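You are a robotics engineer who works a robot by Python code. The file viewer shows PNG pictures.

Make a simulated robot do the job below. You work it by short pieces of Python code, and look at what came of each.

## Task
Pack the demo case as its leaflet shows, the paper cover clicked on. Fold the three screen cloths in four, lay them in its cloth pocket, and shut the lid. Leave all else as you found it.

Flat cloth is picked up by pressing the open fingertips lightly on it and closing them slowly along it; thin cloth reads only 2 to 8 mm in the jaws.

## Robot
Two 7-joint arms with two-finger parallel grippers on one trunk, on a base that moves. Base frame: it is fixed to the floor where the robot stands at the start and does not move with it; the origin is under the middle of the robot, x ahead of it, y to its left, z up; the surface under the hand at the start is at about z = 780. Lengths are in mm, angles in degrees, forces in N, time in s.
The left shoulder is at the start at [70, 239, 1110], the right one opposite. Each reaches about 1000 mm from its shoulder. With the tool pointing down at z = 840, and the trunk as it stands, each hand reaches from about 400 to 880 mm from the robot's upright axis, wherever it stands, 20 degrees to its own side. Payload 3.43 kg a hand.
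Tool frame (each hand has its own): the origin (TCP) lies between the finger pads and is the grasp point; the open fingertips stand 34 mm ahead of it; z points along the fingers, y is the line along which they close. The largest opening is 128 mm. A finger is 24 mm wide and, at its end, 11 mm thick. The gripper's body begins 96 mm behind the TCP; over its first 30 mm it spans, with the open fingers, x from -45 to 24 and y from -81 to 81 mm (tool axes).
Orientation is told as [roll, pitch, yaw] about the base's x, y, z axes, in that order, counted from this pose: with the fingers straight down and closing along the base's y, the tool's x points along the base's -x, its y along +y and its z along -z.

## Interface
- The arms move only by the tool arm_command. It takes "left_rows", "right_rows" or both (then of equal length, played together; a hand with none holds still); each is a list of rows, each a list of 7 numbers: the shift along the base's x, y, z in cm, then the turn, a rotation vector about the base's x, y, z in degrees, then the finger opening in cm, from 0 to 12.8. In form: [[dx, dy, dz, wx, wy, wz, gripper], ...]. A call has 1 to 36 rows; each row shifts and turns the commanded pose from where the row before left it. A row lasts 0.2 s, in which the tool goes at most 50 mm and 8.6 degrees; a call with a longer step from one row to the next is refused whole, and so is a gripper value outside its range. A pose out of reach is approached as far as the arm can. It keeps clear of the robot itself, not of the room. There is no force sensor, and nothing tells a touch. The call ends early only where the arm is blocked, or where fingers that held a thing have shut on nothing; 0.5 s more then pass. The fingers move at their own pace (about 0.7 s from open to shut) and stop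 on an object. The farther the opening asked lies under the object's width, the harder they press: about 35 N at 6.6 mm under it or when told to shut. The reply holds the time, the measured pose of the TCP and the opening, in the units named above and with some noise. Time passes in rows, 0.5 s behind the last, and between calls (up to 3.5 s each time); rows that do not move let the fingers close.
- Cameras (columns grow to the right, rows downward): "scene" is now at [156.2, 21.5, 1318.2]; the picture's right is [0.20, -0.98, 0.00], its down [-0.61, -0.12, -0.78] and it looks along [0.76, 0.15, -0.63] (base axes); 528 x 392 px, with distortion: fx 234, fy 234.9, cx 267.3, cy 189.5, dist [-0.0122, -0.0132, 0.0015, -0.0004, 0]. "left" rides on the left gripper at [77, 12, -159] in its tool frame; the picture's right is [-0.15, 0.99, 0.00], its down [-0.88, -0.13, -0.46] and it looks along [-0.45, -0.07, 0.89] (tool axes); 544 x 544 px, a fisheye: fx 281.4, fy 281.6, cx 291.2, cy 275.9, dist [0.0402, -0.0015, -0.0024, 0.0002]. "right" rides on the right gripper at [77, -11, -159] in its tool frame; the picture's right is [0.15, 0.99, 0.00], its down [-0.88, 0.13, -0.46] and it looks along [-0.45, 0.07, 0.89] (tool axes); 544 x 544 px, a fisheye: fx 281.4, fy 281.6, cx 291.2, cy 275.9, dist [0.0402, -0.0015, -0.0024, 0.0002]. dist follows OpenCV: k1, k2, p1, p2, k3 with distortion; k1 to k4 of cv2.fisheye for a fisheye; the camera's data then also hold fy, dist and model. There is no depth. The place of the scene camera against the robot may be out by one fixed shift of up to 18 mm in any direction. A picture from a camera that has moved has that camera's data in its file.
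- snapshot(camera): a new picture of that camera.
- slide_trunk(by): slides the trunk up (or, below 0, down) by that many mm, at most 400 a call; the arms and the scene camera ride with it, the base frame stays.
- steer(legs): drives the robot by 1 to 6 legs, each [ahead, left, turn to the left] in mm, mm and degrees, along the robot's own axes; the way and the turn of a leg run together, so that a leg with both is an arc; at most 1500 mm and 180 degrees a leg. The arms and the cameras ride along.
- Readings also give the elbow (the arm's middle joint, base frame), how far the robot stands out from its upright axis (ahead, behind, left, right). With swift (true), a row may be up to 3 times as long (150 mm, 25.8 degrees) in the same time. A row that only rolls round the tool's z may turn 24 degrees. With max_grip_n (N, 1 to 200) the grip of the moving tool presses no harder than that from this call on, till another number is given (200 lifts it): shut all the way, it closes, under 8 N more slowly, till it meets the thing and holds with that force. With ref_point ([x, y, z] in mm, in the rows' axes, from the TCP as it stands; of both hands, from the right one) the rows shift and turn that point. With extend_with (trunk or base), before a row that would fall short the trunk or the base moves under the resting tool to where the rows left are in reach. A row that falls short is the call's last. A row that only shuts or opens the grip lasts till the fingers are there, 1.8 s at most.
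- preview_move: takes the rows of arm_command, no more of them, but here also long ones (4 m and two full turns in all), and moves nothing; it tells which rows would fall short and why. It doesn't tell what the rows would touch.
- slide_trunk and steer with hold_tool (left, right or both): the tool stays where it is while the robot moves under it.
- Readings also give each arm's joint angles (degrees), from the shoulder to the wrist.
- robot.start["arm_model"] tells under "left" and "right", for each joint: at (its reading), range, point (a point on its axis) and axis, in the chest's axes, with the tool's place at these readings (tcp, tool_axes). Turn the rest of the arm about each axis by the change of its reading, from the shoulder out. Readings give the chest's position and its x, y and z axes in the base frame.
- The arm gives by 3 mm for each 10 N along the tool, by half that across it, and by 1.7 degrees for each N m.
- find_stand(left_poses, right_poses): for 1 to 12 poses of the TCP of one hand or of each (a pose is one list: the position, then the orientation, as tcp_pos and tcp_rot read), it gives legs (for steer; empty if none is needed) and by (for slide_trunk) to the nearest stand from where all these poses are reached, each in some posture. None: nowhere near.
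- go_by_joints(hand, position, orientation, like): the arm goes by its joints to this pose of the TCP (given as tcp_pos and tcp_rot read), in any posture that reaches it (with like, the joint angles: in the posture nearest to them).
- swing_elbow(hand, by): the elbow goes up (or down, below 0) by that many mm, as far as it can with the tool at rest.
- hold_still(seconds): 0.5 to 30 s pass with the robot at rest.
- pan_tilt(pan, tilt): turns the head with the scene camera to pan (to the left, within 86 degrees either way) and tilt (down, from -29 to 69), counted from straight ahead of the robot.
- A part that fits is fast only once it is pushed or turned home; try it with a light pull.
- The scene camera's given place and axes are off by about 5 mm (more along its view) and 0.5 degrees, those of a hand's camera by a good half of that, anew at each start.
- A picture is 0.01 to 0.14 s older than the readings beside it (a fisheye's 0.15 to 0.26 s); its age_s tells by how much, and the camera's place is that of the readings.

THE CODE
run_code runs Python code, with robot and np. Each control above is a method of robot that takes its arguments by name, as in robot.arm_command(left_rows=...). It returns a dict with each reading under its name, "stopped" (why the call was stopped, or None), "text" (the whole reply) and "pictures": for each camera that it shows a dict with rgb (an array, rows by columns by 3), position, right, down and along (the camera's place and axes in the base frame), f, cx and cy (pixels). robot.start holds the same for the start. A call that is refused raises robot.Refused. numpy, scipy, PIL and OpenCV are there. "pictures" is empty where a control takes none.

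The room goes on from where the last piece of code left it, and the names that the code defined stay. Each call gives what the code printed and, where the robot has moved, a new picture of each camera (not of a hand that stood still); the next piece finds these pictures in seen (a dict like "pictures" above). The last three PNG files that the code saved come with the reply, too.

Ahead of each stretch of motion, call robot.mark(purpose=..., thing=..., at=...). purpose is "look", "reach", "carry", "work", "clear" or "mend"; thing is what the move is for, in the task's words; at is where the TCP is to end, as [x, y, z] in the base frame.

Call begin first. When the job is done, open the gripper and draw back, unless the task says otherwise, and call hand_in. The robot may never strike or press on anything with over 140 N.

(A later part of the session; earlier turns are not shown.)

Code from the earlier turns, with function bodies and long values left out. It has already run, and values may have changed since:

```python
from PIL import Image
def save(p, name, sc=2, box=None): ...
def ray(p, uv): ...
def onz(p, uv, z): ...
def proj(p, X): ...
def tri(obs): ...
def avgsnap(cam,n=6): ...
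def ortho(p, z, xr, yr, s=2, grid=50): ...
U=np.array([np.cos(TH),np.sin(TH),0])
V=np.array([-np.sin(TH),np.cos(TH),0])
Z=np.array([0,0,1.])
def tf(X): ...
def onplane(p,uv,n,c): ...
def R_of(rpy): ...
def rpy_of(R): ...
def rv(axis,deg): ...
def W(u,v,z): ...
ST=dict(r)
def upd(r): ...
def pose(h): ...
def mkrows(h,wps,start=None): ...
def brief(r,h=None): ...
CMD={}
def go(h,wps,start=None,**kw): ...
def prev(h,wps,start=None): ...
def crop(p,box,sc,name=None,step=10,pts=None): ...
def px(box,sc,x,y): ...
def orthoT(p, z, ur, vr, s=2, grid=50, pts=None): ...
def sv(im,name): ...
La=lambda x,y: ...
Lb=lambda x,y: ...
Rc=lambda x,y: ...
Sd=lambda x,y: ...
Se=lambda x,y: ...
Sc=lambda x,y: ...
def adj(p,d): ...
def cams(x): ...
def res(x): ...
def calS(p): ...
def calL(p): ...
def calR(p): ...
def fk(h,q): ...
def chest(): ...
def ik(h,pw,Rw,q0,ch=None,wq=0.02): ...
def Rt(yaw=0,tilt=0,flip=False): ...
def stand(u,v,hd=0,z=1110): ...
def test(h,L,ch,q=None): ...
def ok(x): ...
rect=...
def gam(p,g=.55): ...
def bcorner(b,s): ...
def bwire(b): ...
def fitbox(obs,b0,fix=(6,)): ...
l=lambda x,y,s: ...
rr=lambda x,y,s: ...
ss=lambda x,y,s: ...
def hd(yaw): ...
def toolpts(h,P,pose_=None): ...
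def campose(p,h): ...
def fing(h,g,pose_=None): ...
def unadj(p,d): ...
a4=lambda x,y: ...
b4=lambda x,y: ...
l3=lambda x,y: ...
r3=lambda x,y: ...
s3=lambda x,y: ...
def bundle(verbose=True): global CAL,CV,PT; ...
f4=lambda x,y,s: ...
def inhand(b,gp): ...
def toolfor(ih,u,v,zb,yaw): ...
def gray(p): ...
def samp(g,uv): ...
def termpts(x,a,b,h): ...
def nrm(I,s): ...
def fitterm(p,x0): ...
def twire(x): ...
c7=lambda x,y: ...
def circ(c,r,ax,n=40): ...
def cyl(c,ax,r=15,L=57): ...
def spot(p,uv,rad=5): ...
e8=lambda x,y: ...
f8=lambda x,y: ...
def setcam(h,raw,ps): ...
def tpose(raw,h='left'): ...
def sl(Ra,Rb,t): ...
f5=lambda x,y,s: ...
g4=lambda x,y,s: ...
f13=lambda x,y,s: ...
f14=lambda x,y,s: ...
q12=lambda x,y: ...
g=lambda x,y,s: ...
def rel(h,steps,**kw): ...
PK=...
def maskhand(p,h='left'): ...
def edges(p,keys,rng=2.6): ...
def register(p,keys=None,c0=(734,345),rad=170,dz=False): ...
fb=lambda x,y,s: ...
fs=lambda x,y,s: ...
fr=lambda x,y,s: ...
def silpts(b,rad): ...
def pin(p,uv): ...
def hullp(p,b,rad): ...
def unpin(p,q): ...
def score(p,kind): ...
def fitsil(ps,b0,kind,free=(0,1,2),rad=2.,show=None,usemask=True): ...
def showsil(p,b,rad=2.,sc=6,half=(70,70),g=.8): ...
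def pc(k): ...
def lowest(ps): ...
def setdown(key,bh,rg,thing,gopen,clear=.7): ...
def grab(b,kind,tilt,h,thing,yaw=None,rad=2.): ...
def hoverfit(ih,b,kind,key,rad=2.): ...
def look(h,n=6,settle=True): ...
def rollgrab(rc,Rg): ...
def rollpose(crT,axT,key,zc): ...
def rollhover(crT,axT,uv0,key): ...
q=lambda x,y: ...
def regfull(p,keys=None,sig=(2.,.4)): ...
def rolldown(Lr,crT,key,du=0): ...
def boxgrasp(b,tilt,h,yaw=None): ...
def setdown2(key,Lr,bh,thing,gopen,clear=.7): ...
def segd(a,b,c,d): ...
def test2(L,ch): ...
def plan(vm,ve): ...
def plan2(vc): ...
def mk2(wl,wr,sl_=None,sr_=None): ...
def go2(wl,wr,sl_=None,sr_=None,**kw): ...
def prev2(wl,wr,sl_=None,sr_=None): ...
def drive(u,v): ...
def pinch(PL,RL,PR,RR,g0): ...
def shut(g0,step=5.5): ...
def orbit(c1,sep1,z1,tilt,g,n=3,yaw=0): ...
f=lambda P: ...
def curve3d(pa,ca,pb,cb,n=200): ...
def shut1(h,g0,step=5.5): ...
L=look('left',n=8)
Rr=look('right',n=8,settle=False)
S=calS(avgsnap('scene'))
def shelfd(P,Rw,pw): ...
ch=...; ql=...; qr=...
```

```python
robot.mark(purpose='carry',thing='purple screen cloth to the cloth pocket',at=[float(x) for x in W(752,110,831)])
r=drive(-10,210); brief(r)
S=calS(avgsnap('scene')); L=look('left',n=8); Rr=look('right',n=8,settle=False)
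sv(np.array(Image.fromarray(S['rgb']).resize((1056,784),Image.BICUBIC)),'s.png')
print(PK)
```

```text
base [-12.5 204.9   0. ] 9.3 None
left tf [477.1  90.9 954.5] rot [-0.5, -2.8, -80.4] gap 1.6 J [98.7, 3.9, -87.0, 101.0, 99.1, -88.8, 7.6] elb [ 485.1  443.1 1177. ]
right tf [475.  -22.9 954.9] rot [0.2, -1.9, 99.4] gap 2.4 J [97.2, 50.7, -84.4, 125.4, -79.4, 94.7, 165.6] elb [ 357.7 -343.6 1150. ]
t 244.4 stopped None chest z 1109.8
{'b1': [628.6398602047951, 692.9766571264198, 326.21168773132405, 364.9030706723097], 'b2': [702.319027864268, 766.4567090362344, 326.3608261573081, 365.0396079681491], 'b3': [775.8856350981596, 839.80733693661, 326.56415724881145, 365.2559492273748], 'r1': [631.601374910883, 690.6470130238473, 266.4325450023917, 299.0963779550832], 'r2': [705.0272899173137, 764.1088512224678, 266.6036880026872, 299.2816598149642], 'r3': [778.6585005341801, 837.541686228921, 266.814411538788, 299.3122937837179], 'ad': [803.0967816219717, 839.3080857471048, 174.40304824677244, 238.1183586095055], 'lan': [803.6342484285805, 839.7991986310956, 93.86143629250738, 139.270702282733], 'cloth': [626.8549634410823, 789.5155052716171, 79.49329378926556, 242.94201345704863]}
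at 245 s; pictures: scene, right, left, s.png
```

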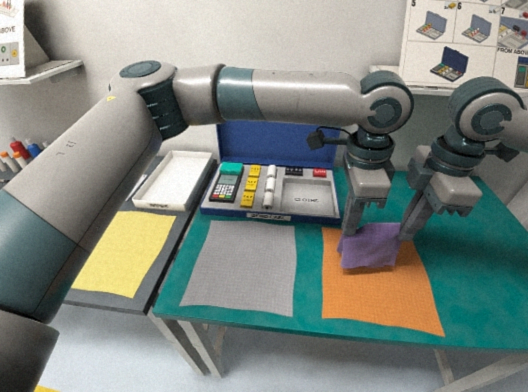

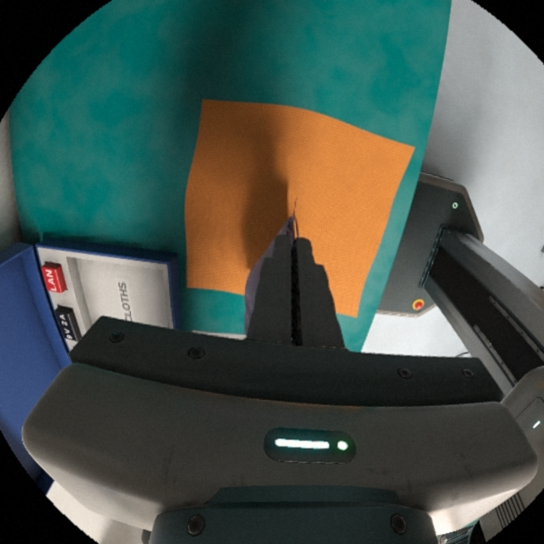

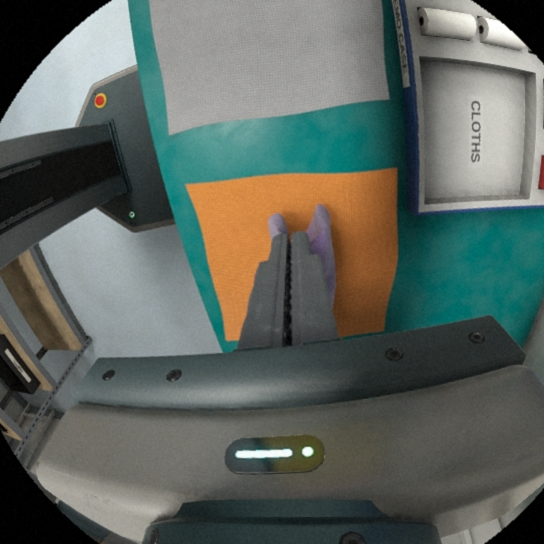

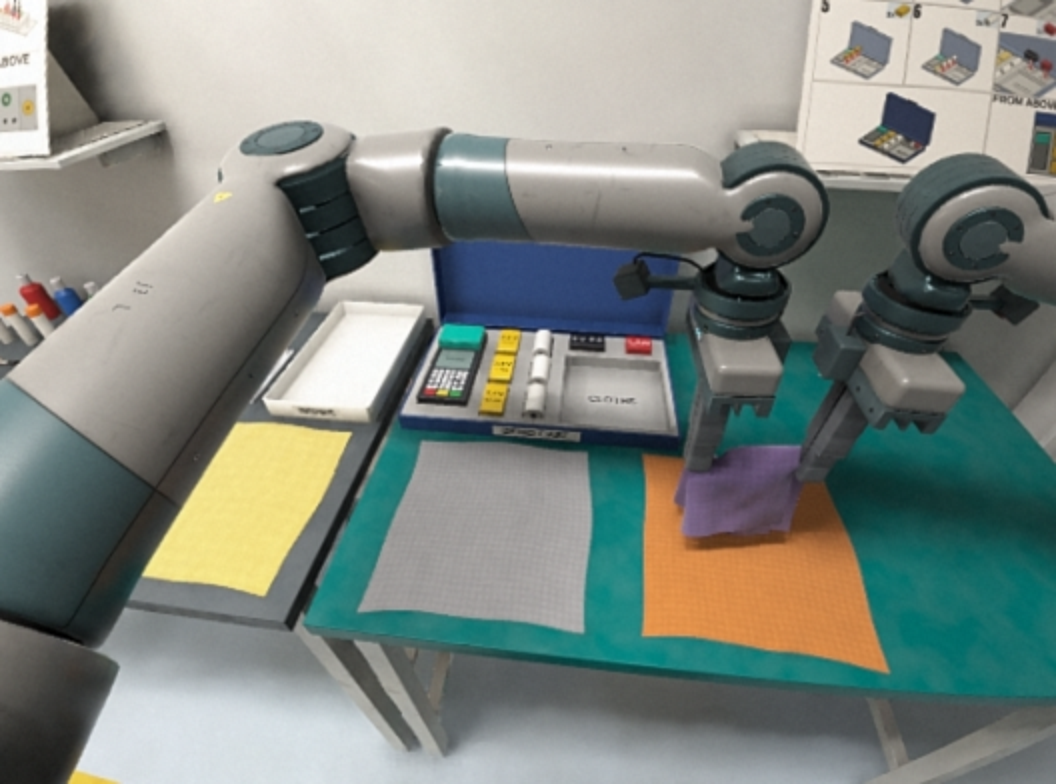

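```python
pk=rect(*PK['cloth'])[:,:2]
a=orthoT(gam(L,.8),810,(590,830),(40,290),2.4,20,pts=[pk]); b=orthoT(gam(Rr,.8),810,(590,830),(40,290),2.4,20,pts=[pk])
sv(np.hstack([a,b]),'a.png')
sv(orthoT(gam(S,.8),781.5,(310,640),(-160,470),2,50),'b.png')
sv(np.hstack([orthoT(gam(L,.8),781.5,(310,640),(-20,320),2,20),orthoT(gam(Rr,.8),781.5,(310,640),(-160,150),2,20)]),'c.png')
```

```text
at 245 s; pictures: a.png, b.png, c.png
```

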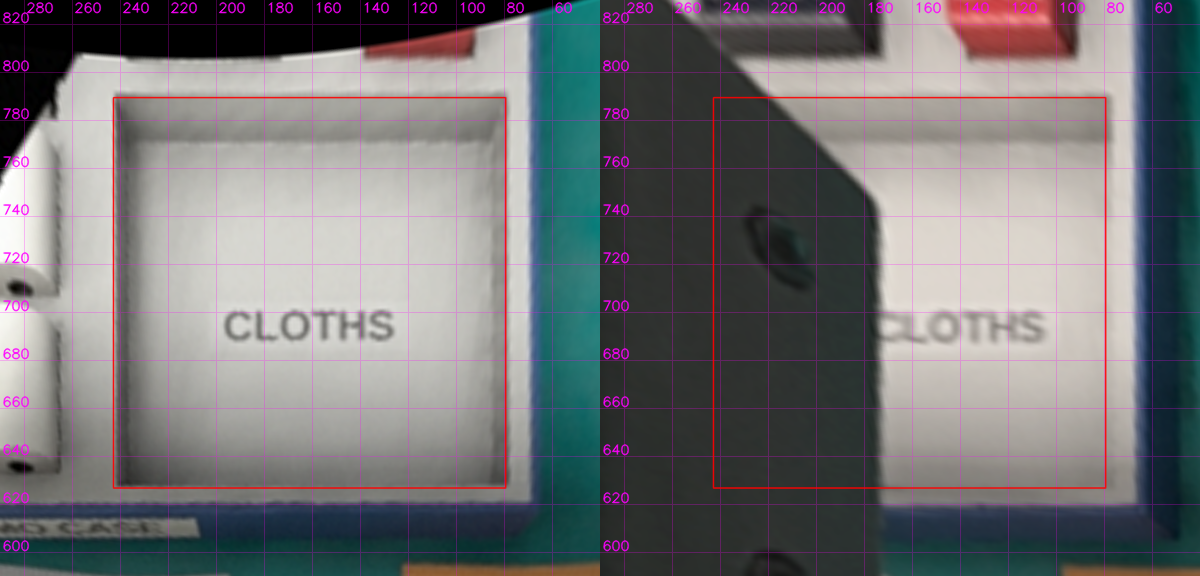

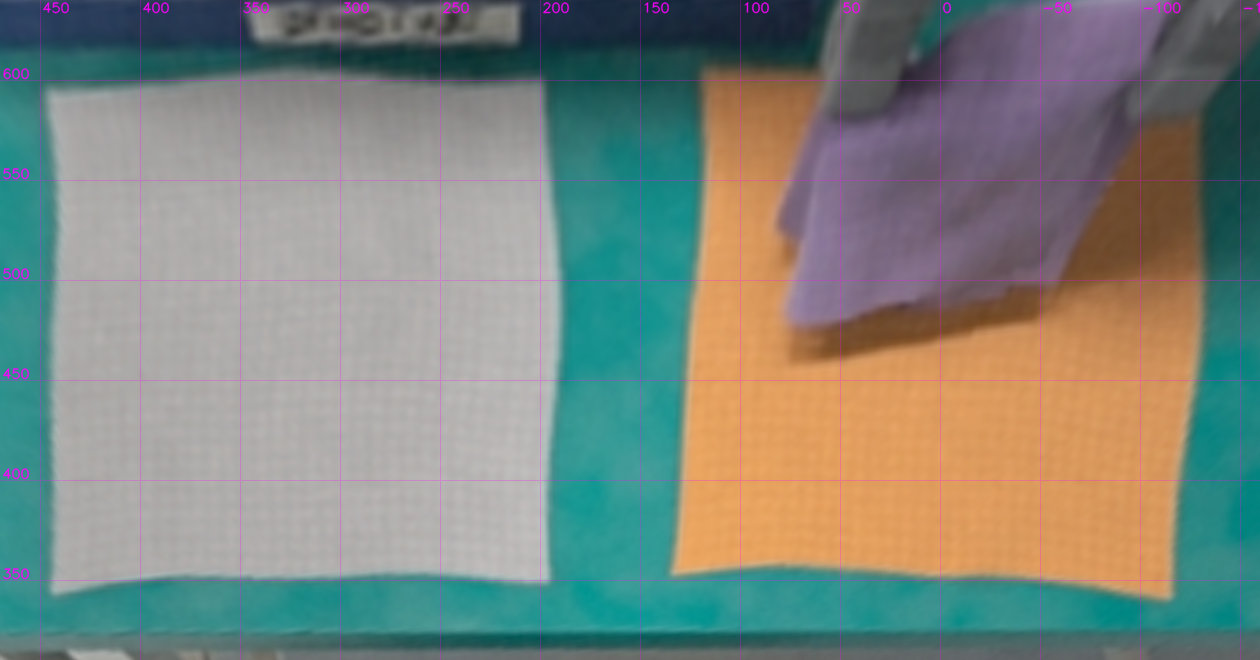

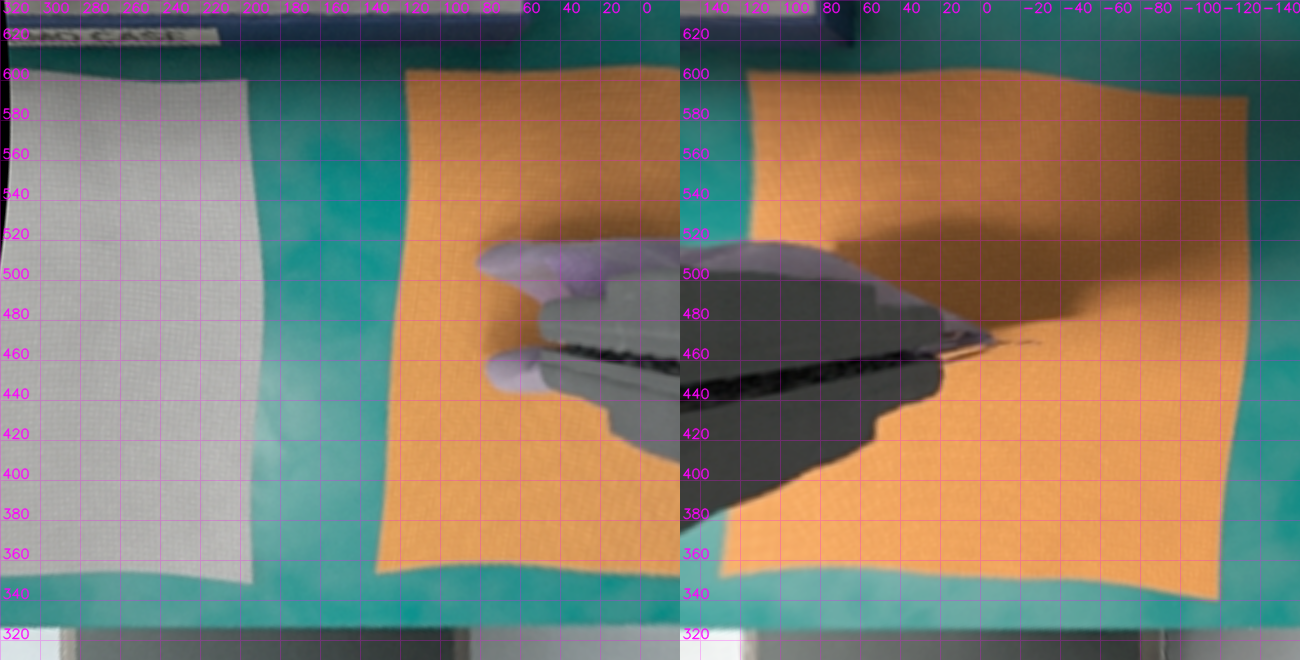

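```python
def laypath(vl,vr,zf,uf=752,du=1.,first=None):
    pts=(first or [(565,921,26)])+[(610,908,20),(652,885,17),(uf-10,zf+9,15),(uf,zf,7)]
    wl=[dict(p=W(u+du,vl,z+34),v=s,b=25) for u,z,s in pts]; wr=[dict(p=W(u-du,vr,z+34),v=s,b=25) for u,z,s in pts]
    return wl,wr
wl,wr=laypath(224.4,110.6,798)
r=prev2(wl,wr)
if 'every row' in r['text']:
    r=go2(wl,wr)
    L=look('left',n=8); Rr=look('right',n=8,settle=False); S=calS(avgsnap('scene'))
    sv(np.hstack([crop(gam(L,.8),(100,150,400,370),2,step=20),crop(gam(Rr,.8),(190,150,490,370),2,step=20)]),'h.png')
    crop(gam(S,.8),(260,130,380,240),8,'c.png',step=20);
```

```text
23 rows (step 1): every row is in reach
left tf [752.7 224.1 831.6] rot [-0.5, -3.0, -80.4] gap 1.6 J [87.0, 5.1, -90.4, 50.6, 90.3, -85.6, -44.4] elb [ 489.7  452.5 1087. ]
right tf [750.6 111.1 831.8] rot [0.2, -1.8, 99.4] gap 2.4 J [86.6, 14.9, -89.5, 59.5, -91.5, 86.7, 134.6] elb [ 484.7 -109.9 1085. ]
t 250.4 stopped None chest z 1109.7
  err L [-0.3 -0.3 -0.4] R [-0.4  0.5 -0.2]
at 251 s; pictures: scene, right, left, h.png, c.png
```

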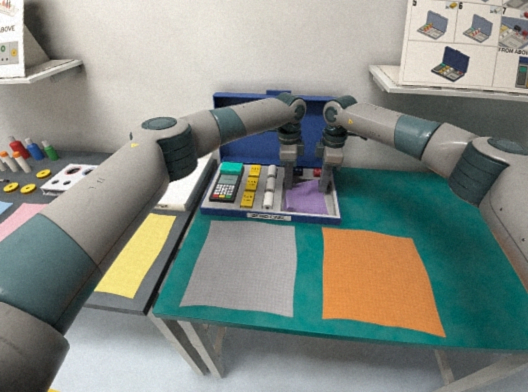

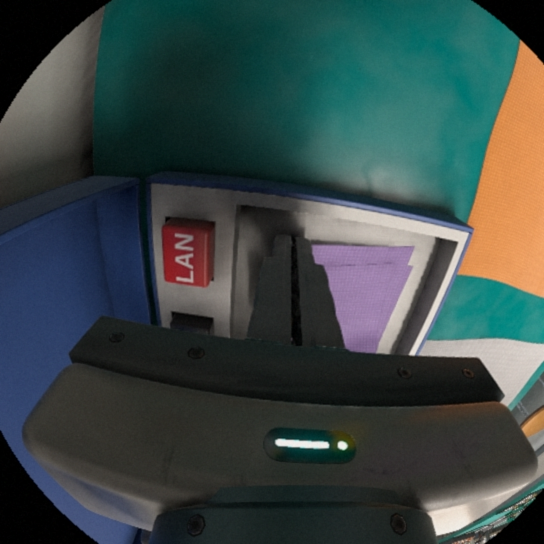

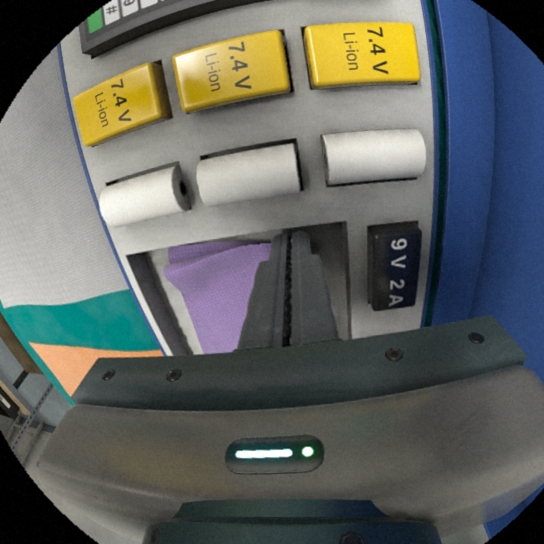

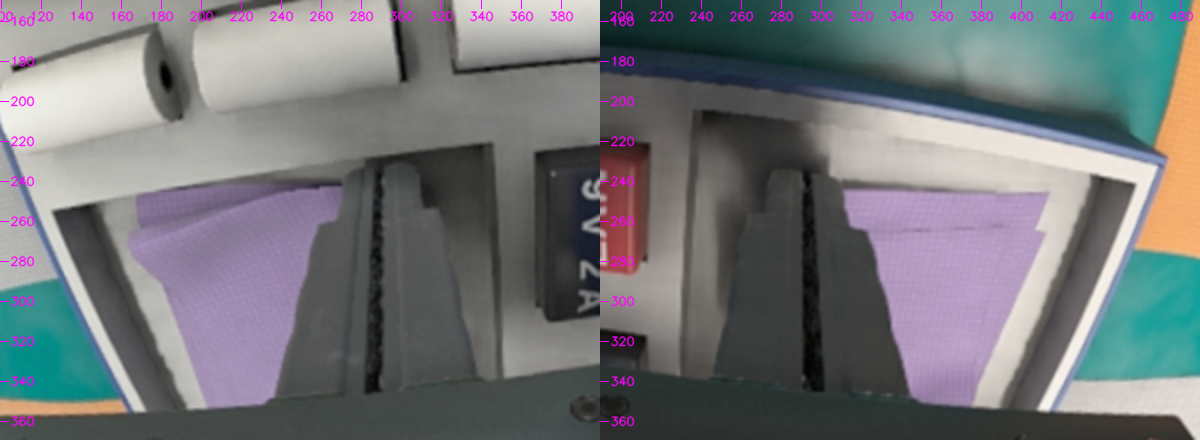

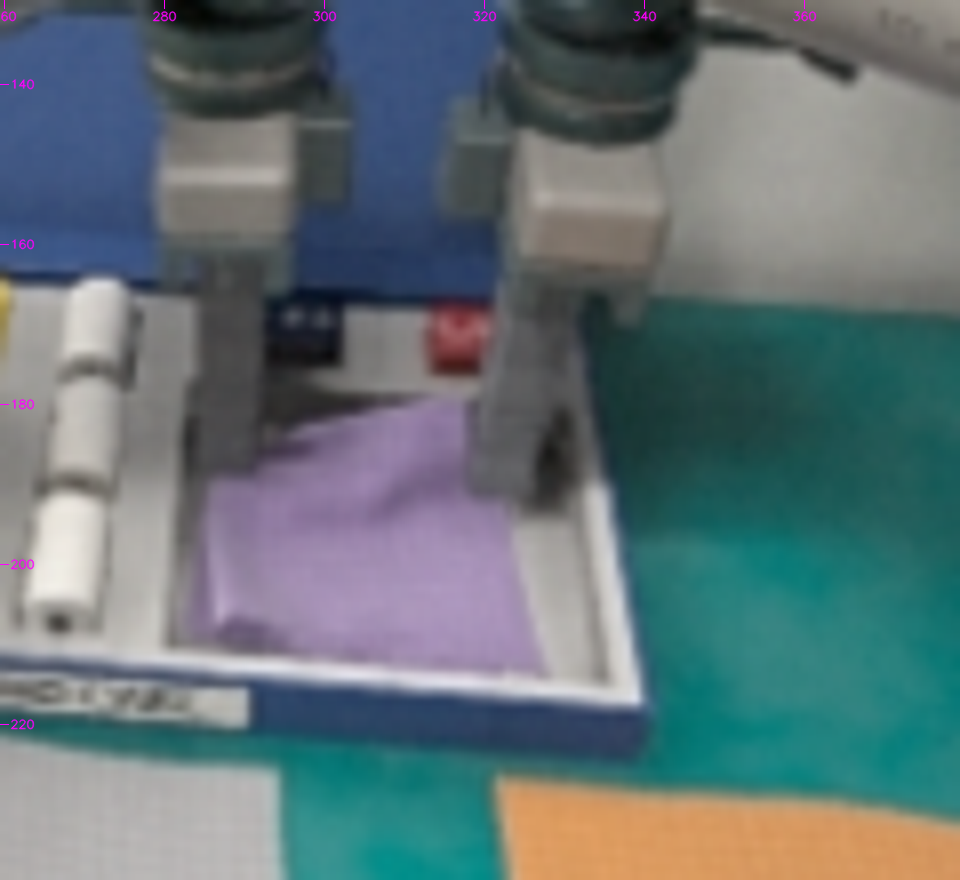

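```python
a=orthoT(gam(L,.8),790,(600,820),(50,270),2.8,20,pts=[pk]); b=orthoT(gam(Rr,.8),790,(600,820),(50,270),2.8,20,pts=[pk])
sv(np.hstack([a,b]),'a.png')
```

```text
at 251 s; pictures: a.png
```

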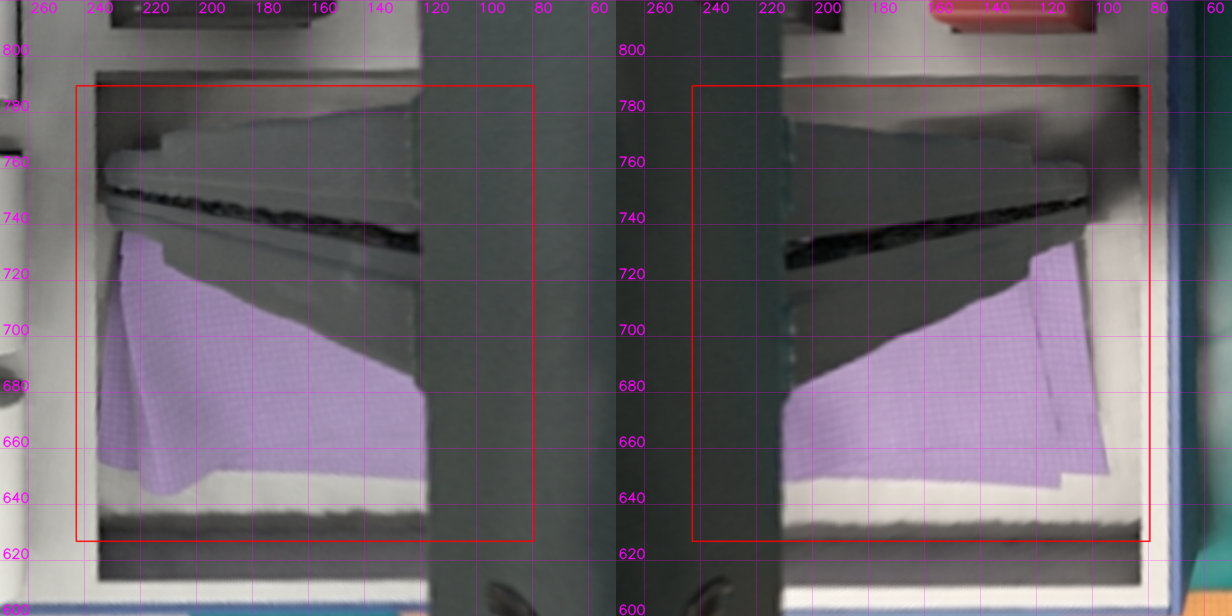

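```python
def pair(c,z,a,sep,tl=0,tr=0,lean=0,**kw):
    "a=-90: side by side (left on the left); a=0: left near, right far"
    e=hd(a); C=W(c[0],c[1],z); Q=rv(V,-lean)
    return dict(p=C-e*sep/2,R=Q@Rt(a,tl),**kw),dict(p=C+e*sep/2,R=Q@Rt(a+180,tr),**kw)
def zipw(L): return [x[0] for x in L],[x[1] for x in L]
print(tf(rv(V,-10)@np.array([0,0,-1.])))
def release_pocket(dz=36):
    (pl,Rl),(pr,Rr_)=CMD['left'],CMD['right']
    st=[(4,0,16,6),(8,2,24,6),(10,dz,28,14)]
    return [[dict(p=p+du*U+z*Z,g=g,v=s,b=8 if z>10 else 0) for du,z,g,s in st] for p in (pl,pr)]
wl0,wr0=release_pocket()
path=[pair((690,167),880,-86,118,2,2,6,g=34,v=36,b=30),pair((600,130),885,-62,150,1,1,3,g=42,b=30),pair((520,55),878,-30,190,0,0,0,g=42,b=30),pair((479.3,4),846,-3.2,222,g=42)]
wl1,wr1=zipw(path)
print([tf(w['p']).round(0) for w in wl1],[tf(w['p']).round(0) for w in wr1])
r=prev2(wl0+wl1,wr0+wr1,CMD['left'],CMD['right'])
ch=chest(); ql=np.array(ST['left_joint angles'],float); qr=np.array(ST['right_joint angles'],float)
for a,b in zip(wl0+wl1,wr0+wr1):
    Ra=a.get('R',CMD['left'][1]); Rb=b.get('R',CMD['right'][1])
    ql,el,Pl=ik('left',a['p'],Ra,ql,ch); qr,er,Pr=ik('right',b['p'],Rb,qr,ch); print(ql.round(0),qr.round(0),shelfd(Pr,Rb,b['p']),round(segd(Pl[3],Pl[5],Pr[3],Pr[5])))
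```

```text
[ 0.2 -0.  -1. ]
[array([686., 226., 880.]), array([565., 196., 885.]), array([438., 102., 878.]), array([368.,  10., 846.])] [array([694., 108., 880.]), array([635.,  64., 885.]), array([602.,   8., 878.]), array([590.,  -2., 846.])]
21 rows (step 1): every row is in reach
[ 87.   4. -90.  47.  90. -86. -47.] [ 86.  14. -89.  56. -91.  87. 133.] (82, 117, 149) 133
[ 87.   3. -90.  45.  91. -86. -48.] [ 87.  13. -89.  55. -91.  87. 132.] (80, 116, 147) 133
[ 89.   3. -89.  45.  92. -88. -48.] [ 89.  13. -89.  54. -90.  89. 131.] (59, 100, 113) 133
[ 90.  15. -90.  79.  86. -86. -22.] [ 90.  23. -88.  83. -95.  87. 145.] (93, 105, 106) 134
[ 91.  16. -90. 100.  88. -89.  22.] [ 90.  31. -89.  95. -92.  90. 126.] (105, 105, 105) 158
[ 91.   3. -90. 108.  91. -90.  75.] [ 90.  39. -89. 101. -90.  91.  93.] (115, 115, 109) 190
[ 87. -11. -92. 103.  87. -89. 111.] [ 88.  41. -91. 104. -92.  88.  67.] (136, 136, 140) 194
at 251 s; pictures: scene
```

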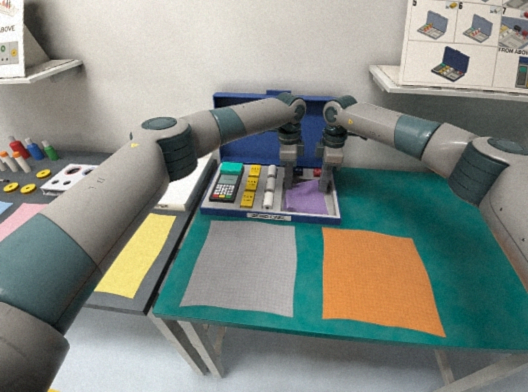

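```python
robot.mark(purpose='clear',thing='purple screen cloth in the cloth pocket',at=[float(x) for x in wr0[-1]['p']])
r=go2(wl0,wr0,CMD['left'],CMD['right'])
L=look('left',n=8); Rr=look('right',n=8,settle=False); S=calS(avgsnap('scene'))
a=orthoT(gam(L,.8),792,(600,820),(50,270),2.8,20,pts=[pk]); b=orthoT(gam(Rr,.8),792,(600,820),(50,270),2.8,20,pts=[pk])
sv(np.hstack([a,b]),'a.png'); crop(gam(S,.8),(260,140,370,230),8,'c.png',step=20);
```

```text
left tf [763.3 223.5 866.7] rot [-0.7, -3.0, -80.5] gap 27.6 J [90.2, 3.3, -91.7, 46.1, 93.8, -87.2, -47.3] elb [ 489.5  439.4 1112. ]
right tf [760.9 110.5 867.2] rot [0.3, -1.8, 99.4] gap 28.4 J [89.4, 13.6, -89.3, 56.1, -89.5, 88.9, 132.5] elb [ 487.1 -101.2 1107. ]
t 252.5 stopped None chest z 1111.2
  err L [ 0.3 -0.9 -1.3] R [-0.1 -0.1 -0.8]
at 253 s; pictures: scene, right, left, a.png, c.png
```

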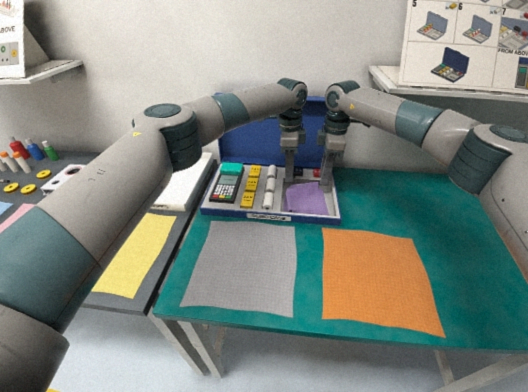

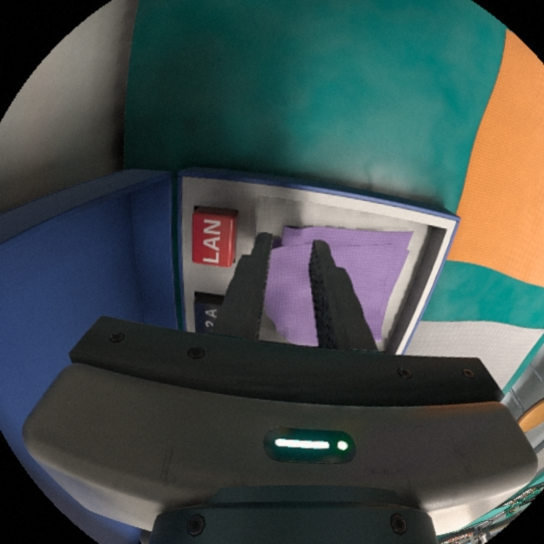

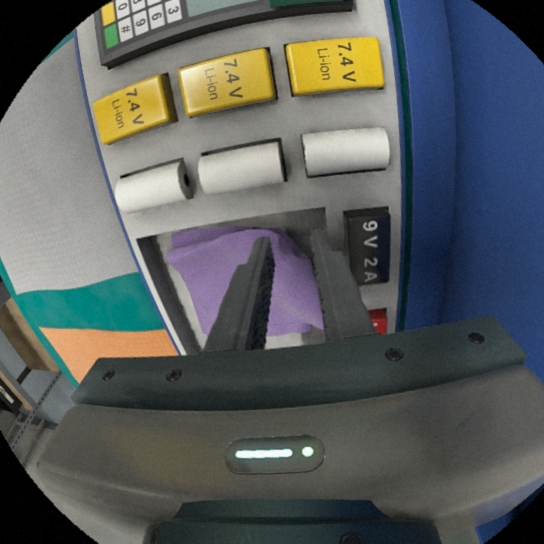

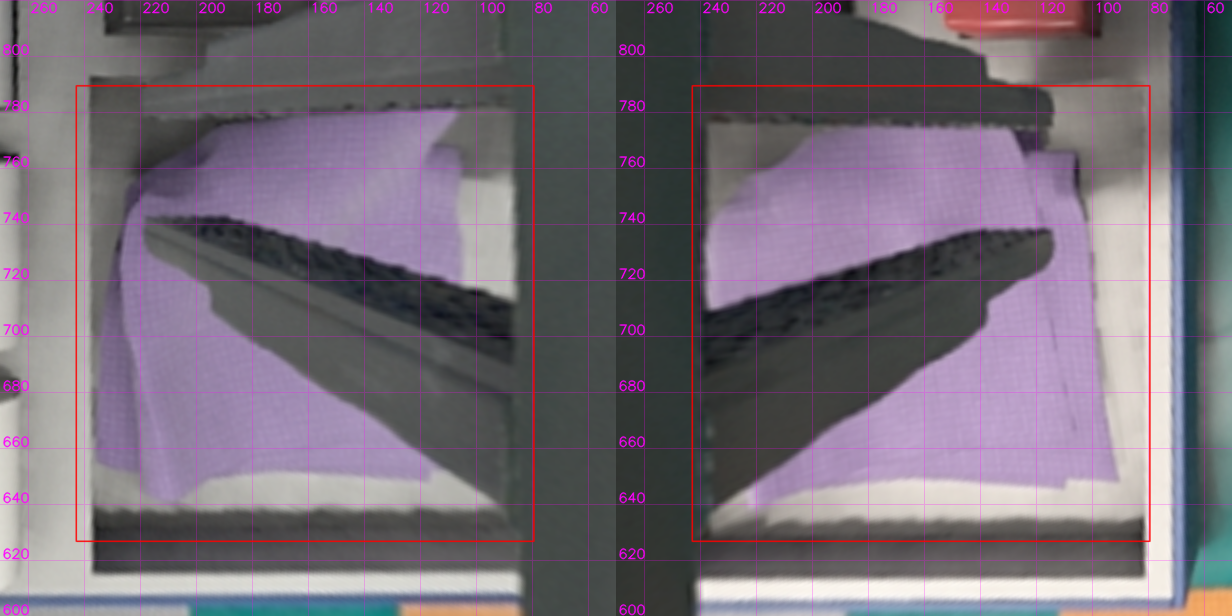

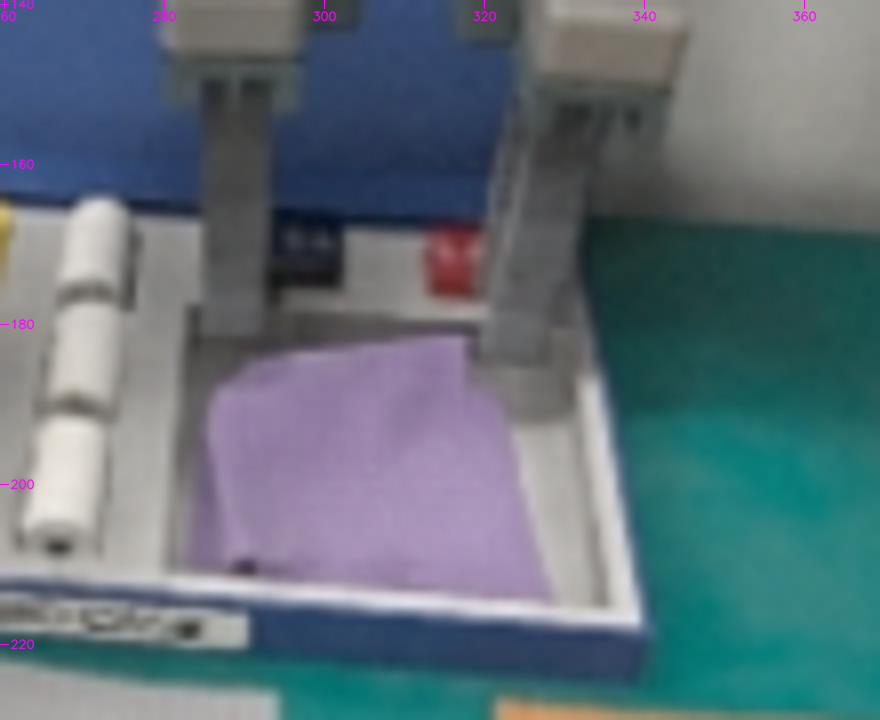

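```python
robot.mark(purpose='reach',thing='orange screen cloth: ends of its midline',at=[float(x) for x in wr1[-1]['p']])
r=go2(wl1,wr1,CMD['left'],CMD['right'])
L=look('left',n=8); Rr=look('right',n=8,settle=False); S=calS(avgsnap('scene'))
tipL=tf(pose('left')[0]); tipR=tf(pose('right')[0])
sv(np.hstack([orthoT(gam(L,.8),781.5,(320,640),(-160,160),2,20),orthoT(gam(Rr,.8),781.5,(320,640),(-160,160),2,20)]),'a.png')
crop(gam(S,.8),(190,140,370,230),6,'c.png',step=20);
```

```text
left tf [367.7   9.1 844.7] rot [-0.1, 0.1, 6.2] gap 41.6 J [89.7, -11.4, -93.4, 103.5, 88.7, -86.7, 111.7] elb [ 473.9  330.5 1102. ]
right tf [589.8  -2.7 845.6] rot [0.1, -0.1, -174.1] gap 42.4 J [89.2, 40.9, -92.1, 104.5, -91.5, 87.7, 67.2] elb [ 408.2 -288.  1100. ]
t 257.1 stopped None chest z 1105.7
  err L [-0.8 -1.1 -1.3] R [-0.3 -0.5 -0.4]
at 258 s; pictures: scene, right, left, a.png, c.png
```

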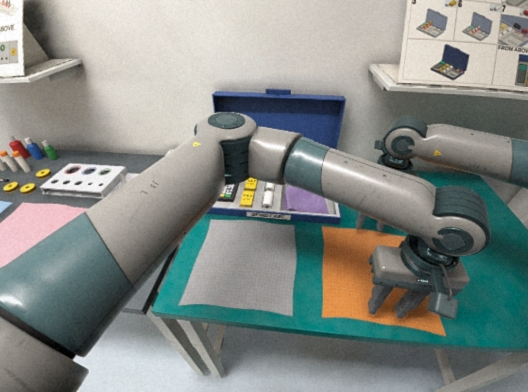

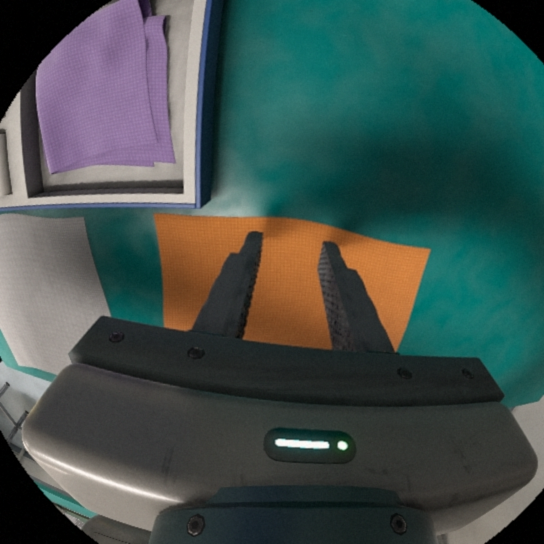

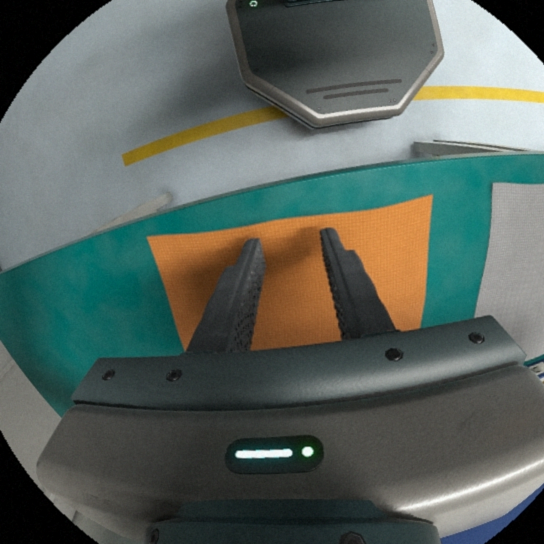

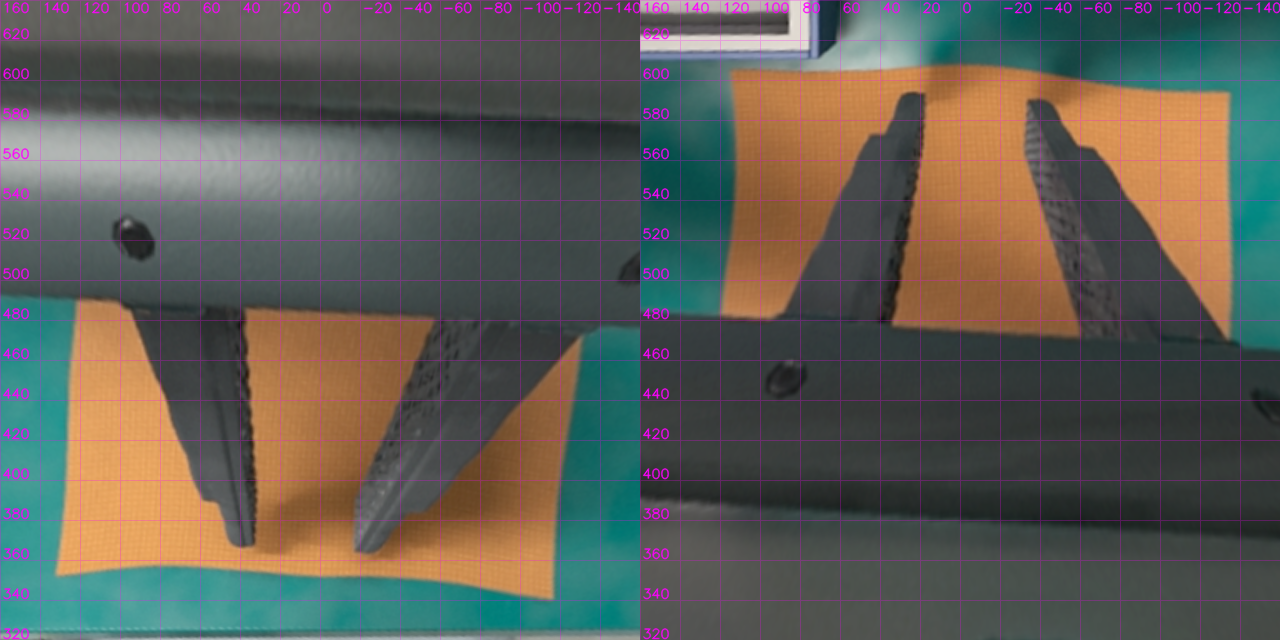

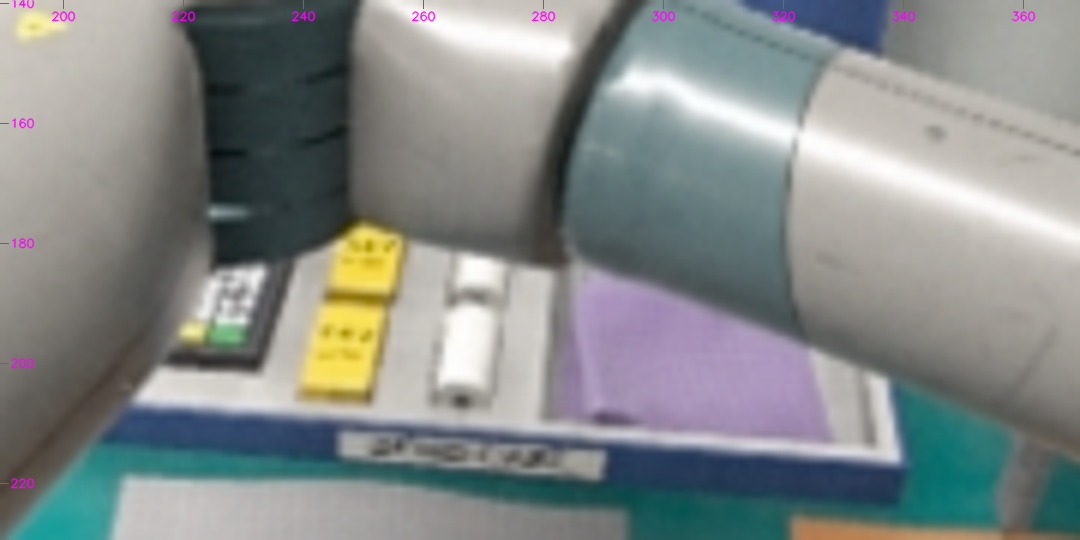

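```python
PL=W(368.5,9.8,813.8); PR=W(591,-5.8,813.8); RL=Rt(-3.5); RR=Rt(176.5)
r=pinch(PL,RL,PR,RR,42)
if not r['stopped']: r=shut(42)
L=look('left',n=8); Rr=look('right',n=8,settle=False)
sv(np.hstack([orthoT(gam(L,.8),781.5,(320,500),(-160,160),2,20),orthoT(gam(Rr,.8),781.5,(460,640),(-160,160),2,20)]),'a.png')
```

```text
left tf [368.6   9.4 815.3] rot [-0.1, 0.1, 5.6] gap 41.6 J [87.3, -11.5, -96.0, 102.8, 86.0, -85.2, 110.8] elb [ 473.9  330.5 1083. ]
right tf [591.1  -5.3 815.4] rot [0.1, -0.1, -174.1] gap 42.4 J [86.5, 40.9, -93.1, 103.8, -94.1, 85.6, 66.6] elb [ 407.2 -287.8 1083. ]
t 258.7 stopped None chest z 1105.8
  err L [ 0.1 -0.4  1.5] R [0.1 0.5 1.6]
left tf [368.6  10.1 815.3] rot [0.2, -0.2, 5.6] gap 4.0 J [87.3, -11.6, -96.1, 102.9, 85.9, -85.4, 110.9] elb [ 473.8  329.5 1084. ]
right tf [590.7  -5.3 815.4] rot [-0.1, -0.1, -174.1] gap 7.2 J [86.4, 41.1, -92.9, 103.8, -94.0, 85.4, 66.5] elb [ 407.1 -288.8 1083. ]
t 266.1 stopped None chest z 1105.7
at 267 s; pictures: scene, right, left, a.png
```

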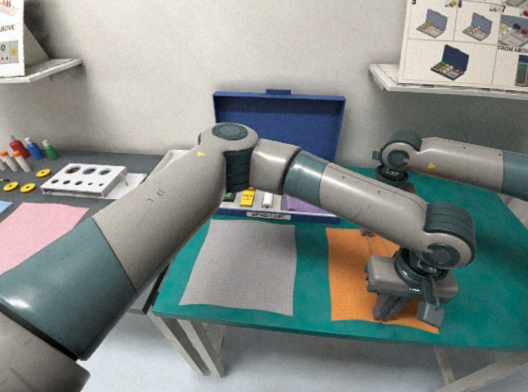

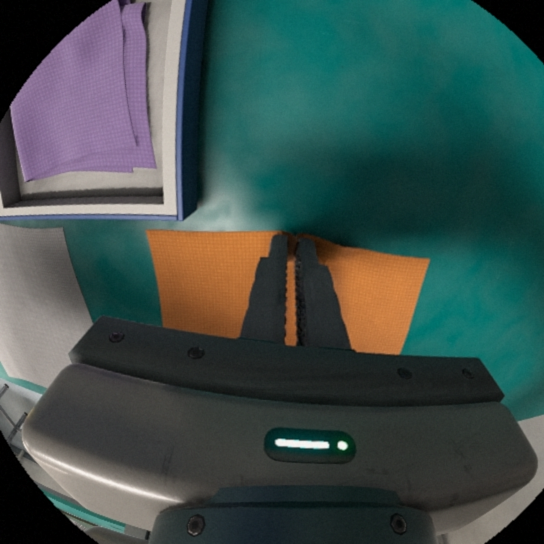

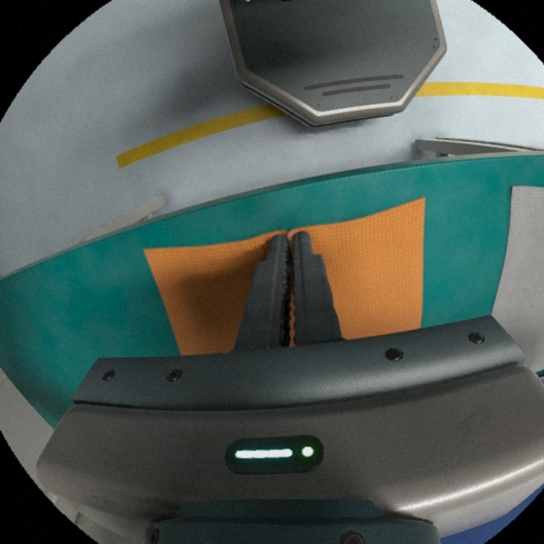

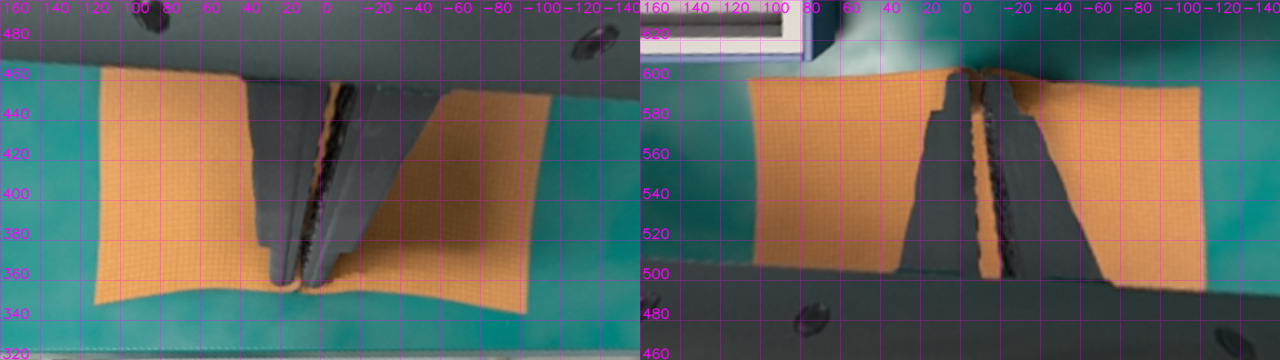

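```python
path=[pair((479.7,2),839,-4,223,v=12,b=12),pair((477,45),909,-2,223,v=20,b=25),pair((474,116),948,0,223,v=20)]
wl,wr=zipw(path)
robot.mark(purpose='work',thing='orange screen cloth: first fold',at=[float(x) for x in W(585,-24,821)])
r=go2(wl,wr,CMD['left'],CMD['right'])
L=look('left',n=8); Rr=look('right',n=8,settle=False); S=calS(avgsnap('scene'))
sv(np.hstack([crop(gam(L,.7),(190,150,400,370),3,step=20),crop(gam(Rr,.7),(190,150,400,370),3,step=20)]),'h.png')
```

```text
left tf [362.8 116.3 948.3] rot [0.1, -0.2, 9.3] gap 2.0 J [97.5, 1.9, -83.1, 119.3, 99.7, -92.7, 118.0] elb [ 485.8  428.8 1166. ]
right tf [585.4 116.6 948.2] rot [-0.5, 0.1, -170.8] gap 1.6 J [97.2, 27.1, -87.5, 100.4, -82.9, 94.0, 74.0] elb [ 456.3 -197.5 1157. ]
t 270.2 stopped None chest z 1105.5
  err L [0.3 0.3 0.3] R [-0.1  0.6  0.2]
at 271 s; pictures: scene, right, left, h.png
```

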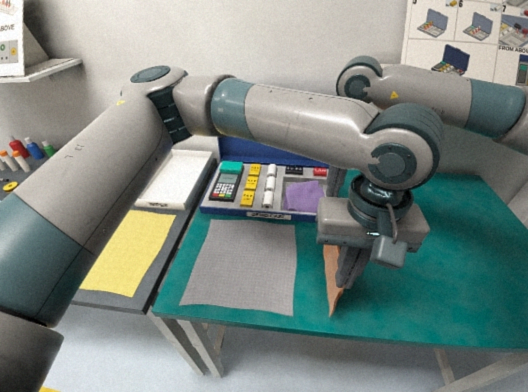

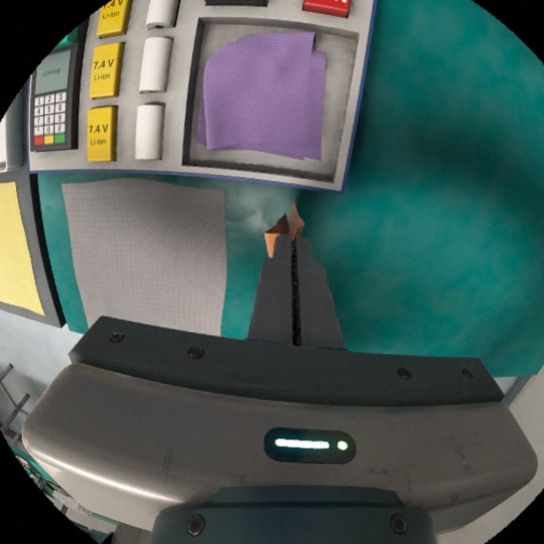

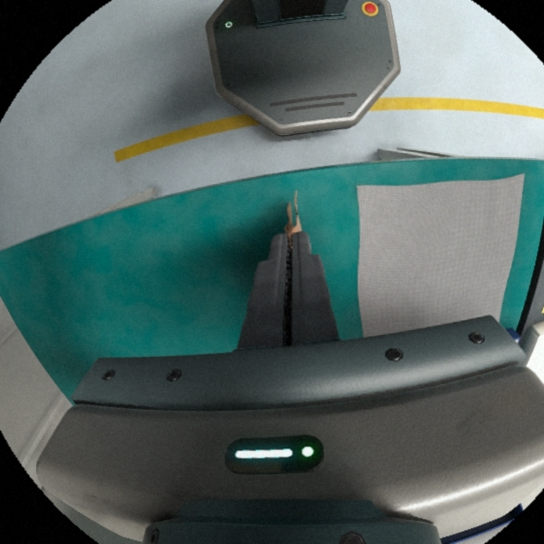

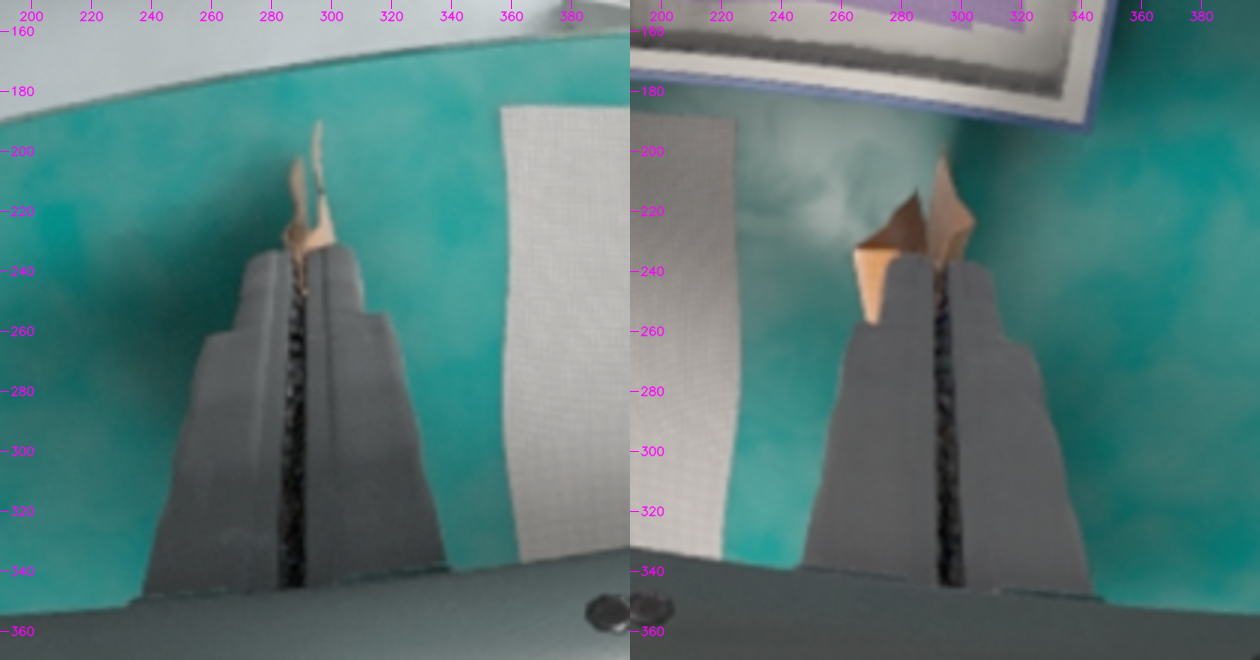

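```python
def laydown(uc,v0,sep,z0=948):
    P=lambda dv,z,**k: pair((uc,v0-dv),z,0,sep,**k)
    return [P(20,931,v=13,b=15),P(125,833,v=17,b=15),P(140,821.5,v=7),P(144,821.5,g=16,v=6),P(150,823.5,g=24,v=6),P(152,862,g=30,v=16,b=14)]
def turn_side(uc,v0,vc,sep0,sep1,z0=862,z1=845,g=46):
    out=[]
    for t in (1/3,2/3,1):
        out.append(pair((uc,v0+(vc-v0)*t),z0+(z1-z0)*t**2+3*(t<1),-90*t,sep0+(sep1-sep0)*t**1.3,g=g,b=25))
    return out
wl,wr=zipw(laydown(474,116,223)+turn_side(474,-36,31,223,128))
r=prev2(wl,wr,CMD['left'],CMD['right'])
if 'every row' in r['text']:
    wl,wr=zipw(laydown(474,116,223)); r=go2(wl,wr,CMD['left'],CMD['right'])
    if not r['stopped']:
        wl,wr=zipw(turn_side(474,-36,31,223,128))
        robot.mark(purpose='reach',thing='orange screen cloth: midline for the second fold',at=[float(x) for x in wr[-1]['p']])
        r=go2(wl,wr,CMD['left'],CMD['right'])
    L=look('left',n=10); Rr=look('right',n=10,settle=False); S=calS(avgsnap('scene'))
    sv(np.hstack([orthoT(gam(L,.8),782,(320,640),(-70,130),3.2,20),orthoT(gam(Rr,.8),782,(320,640),(-70,130),3.2,20)]),'a.png')
```

```text
33 rows (step 1): every row is in reach
left tf [363.1 -35.9 861.6] rot [-0.1, 0.0, 9.3] gap 30.0 J [90.7, -17.2, -91.4, 96.1, 90.1, -88.2, 113.2] elb [ 460.1  289.2 1109. ]
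right tf [585.5 -35.7 861.2] rot [-0.4, 0.0, -170.7] gap 29.6 J [89.8, 45.2, -90.5, 105.8, -90.4, 89.0, 60.8] elb [ 387.9 -313.1 1104. ]
t 276.1 stopped None chest z 1105.0
  err L [ 0.6  0.1 -0.4] R [ 0.   0.3 -0.8]
left tf [474.4  94.9 844.5] rot [-0.2, -0.1, -80.7] gap 46.0 J [89.6, 2.5, -93.1, 101.6, 88.9, -86.9, 8.9] elb [ 489.6  433.3 1101. ]
right tf [475.1 -31.3 844.7] rot [0.0, 0.1, 99.2] gap 45.6 J [88.4, 51.5, -92.0, 126.9, -93.1, 88.1, 165.7] elb [ 356.  -347.4 1097. ]
t 278.9 stopped None chest z 1105.7
  err L [ 0.4 -0.1 -0.5] R [ 1.1  1.7 -0.3]
at 279 s; pictures: scene, right, left, a.png
```

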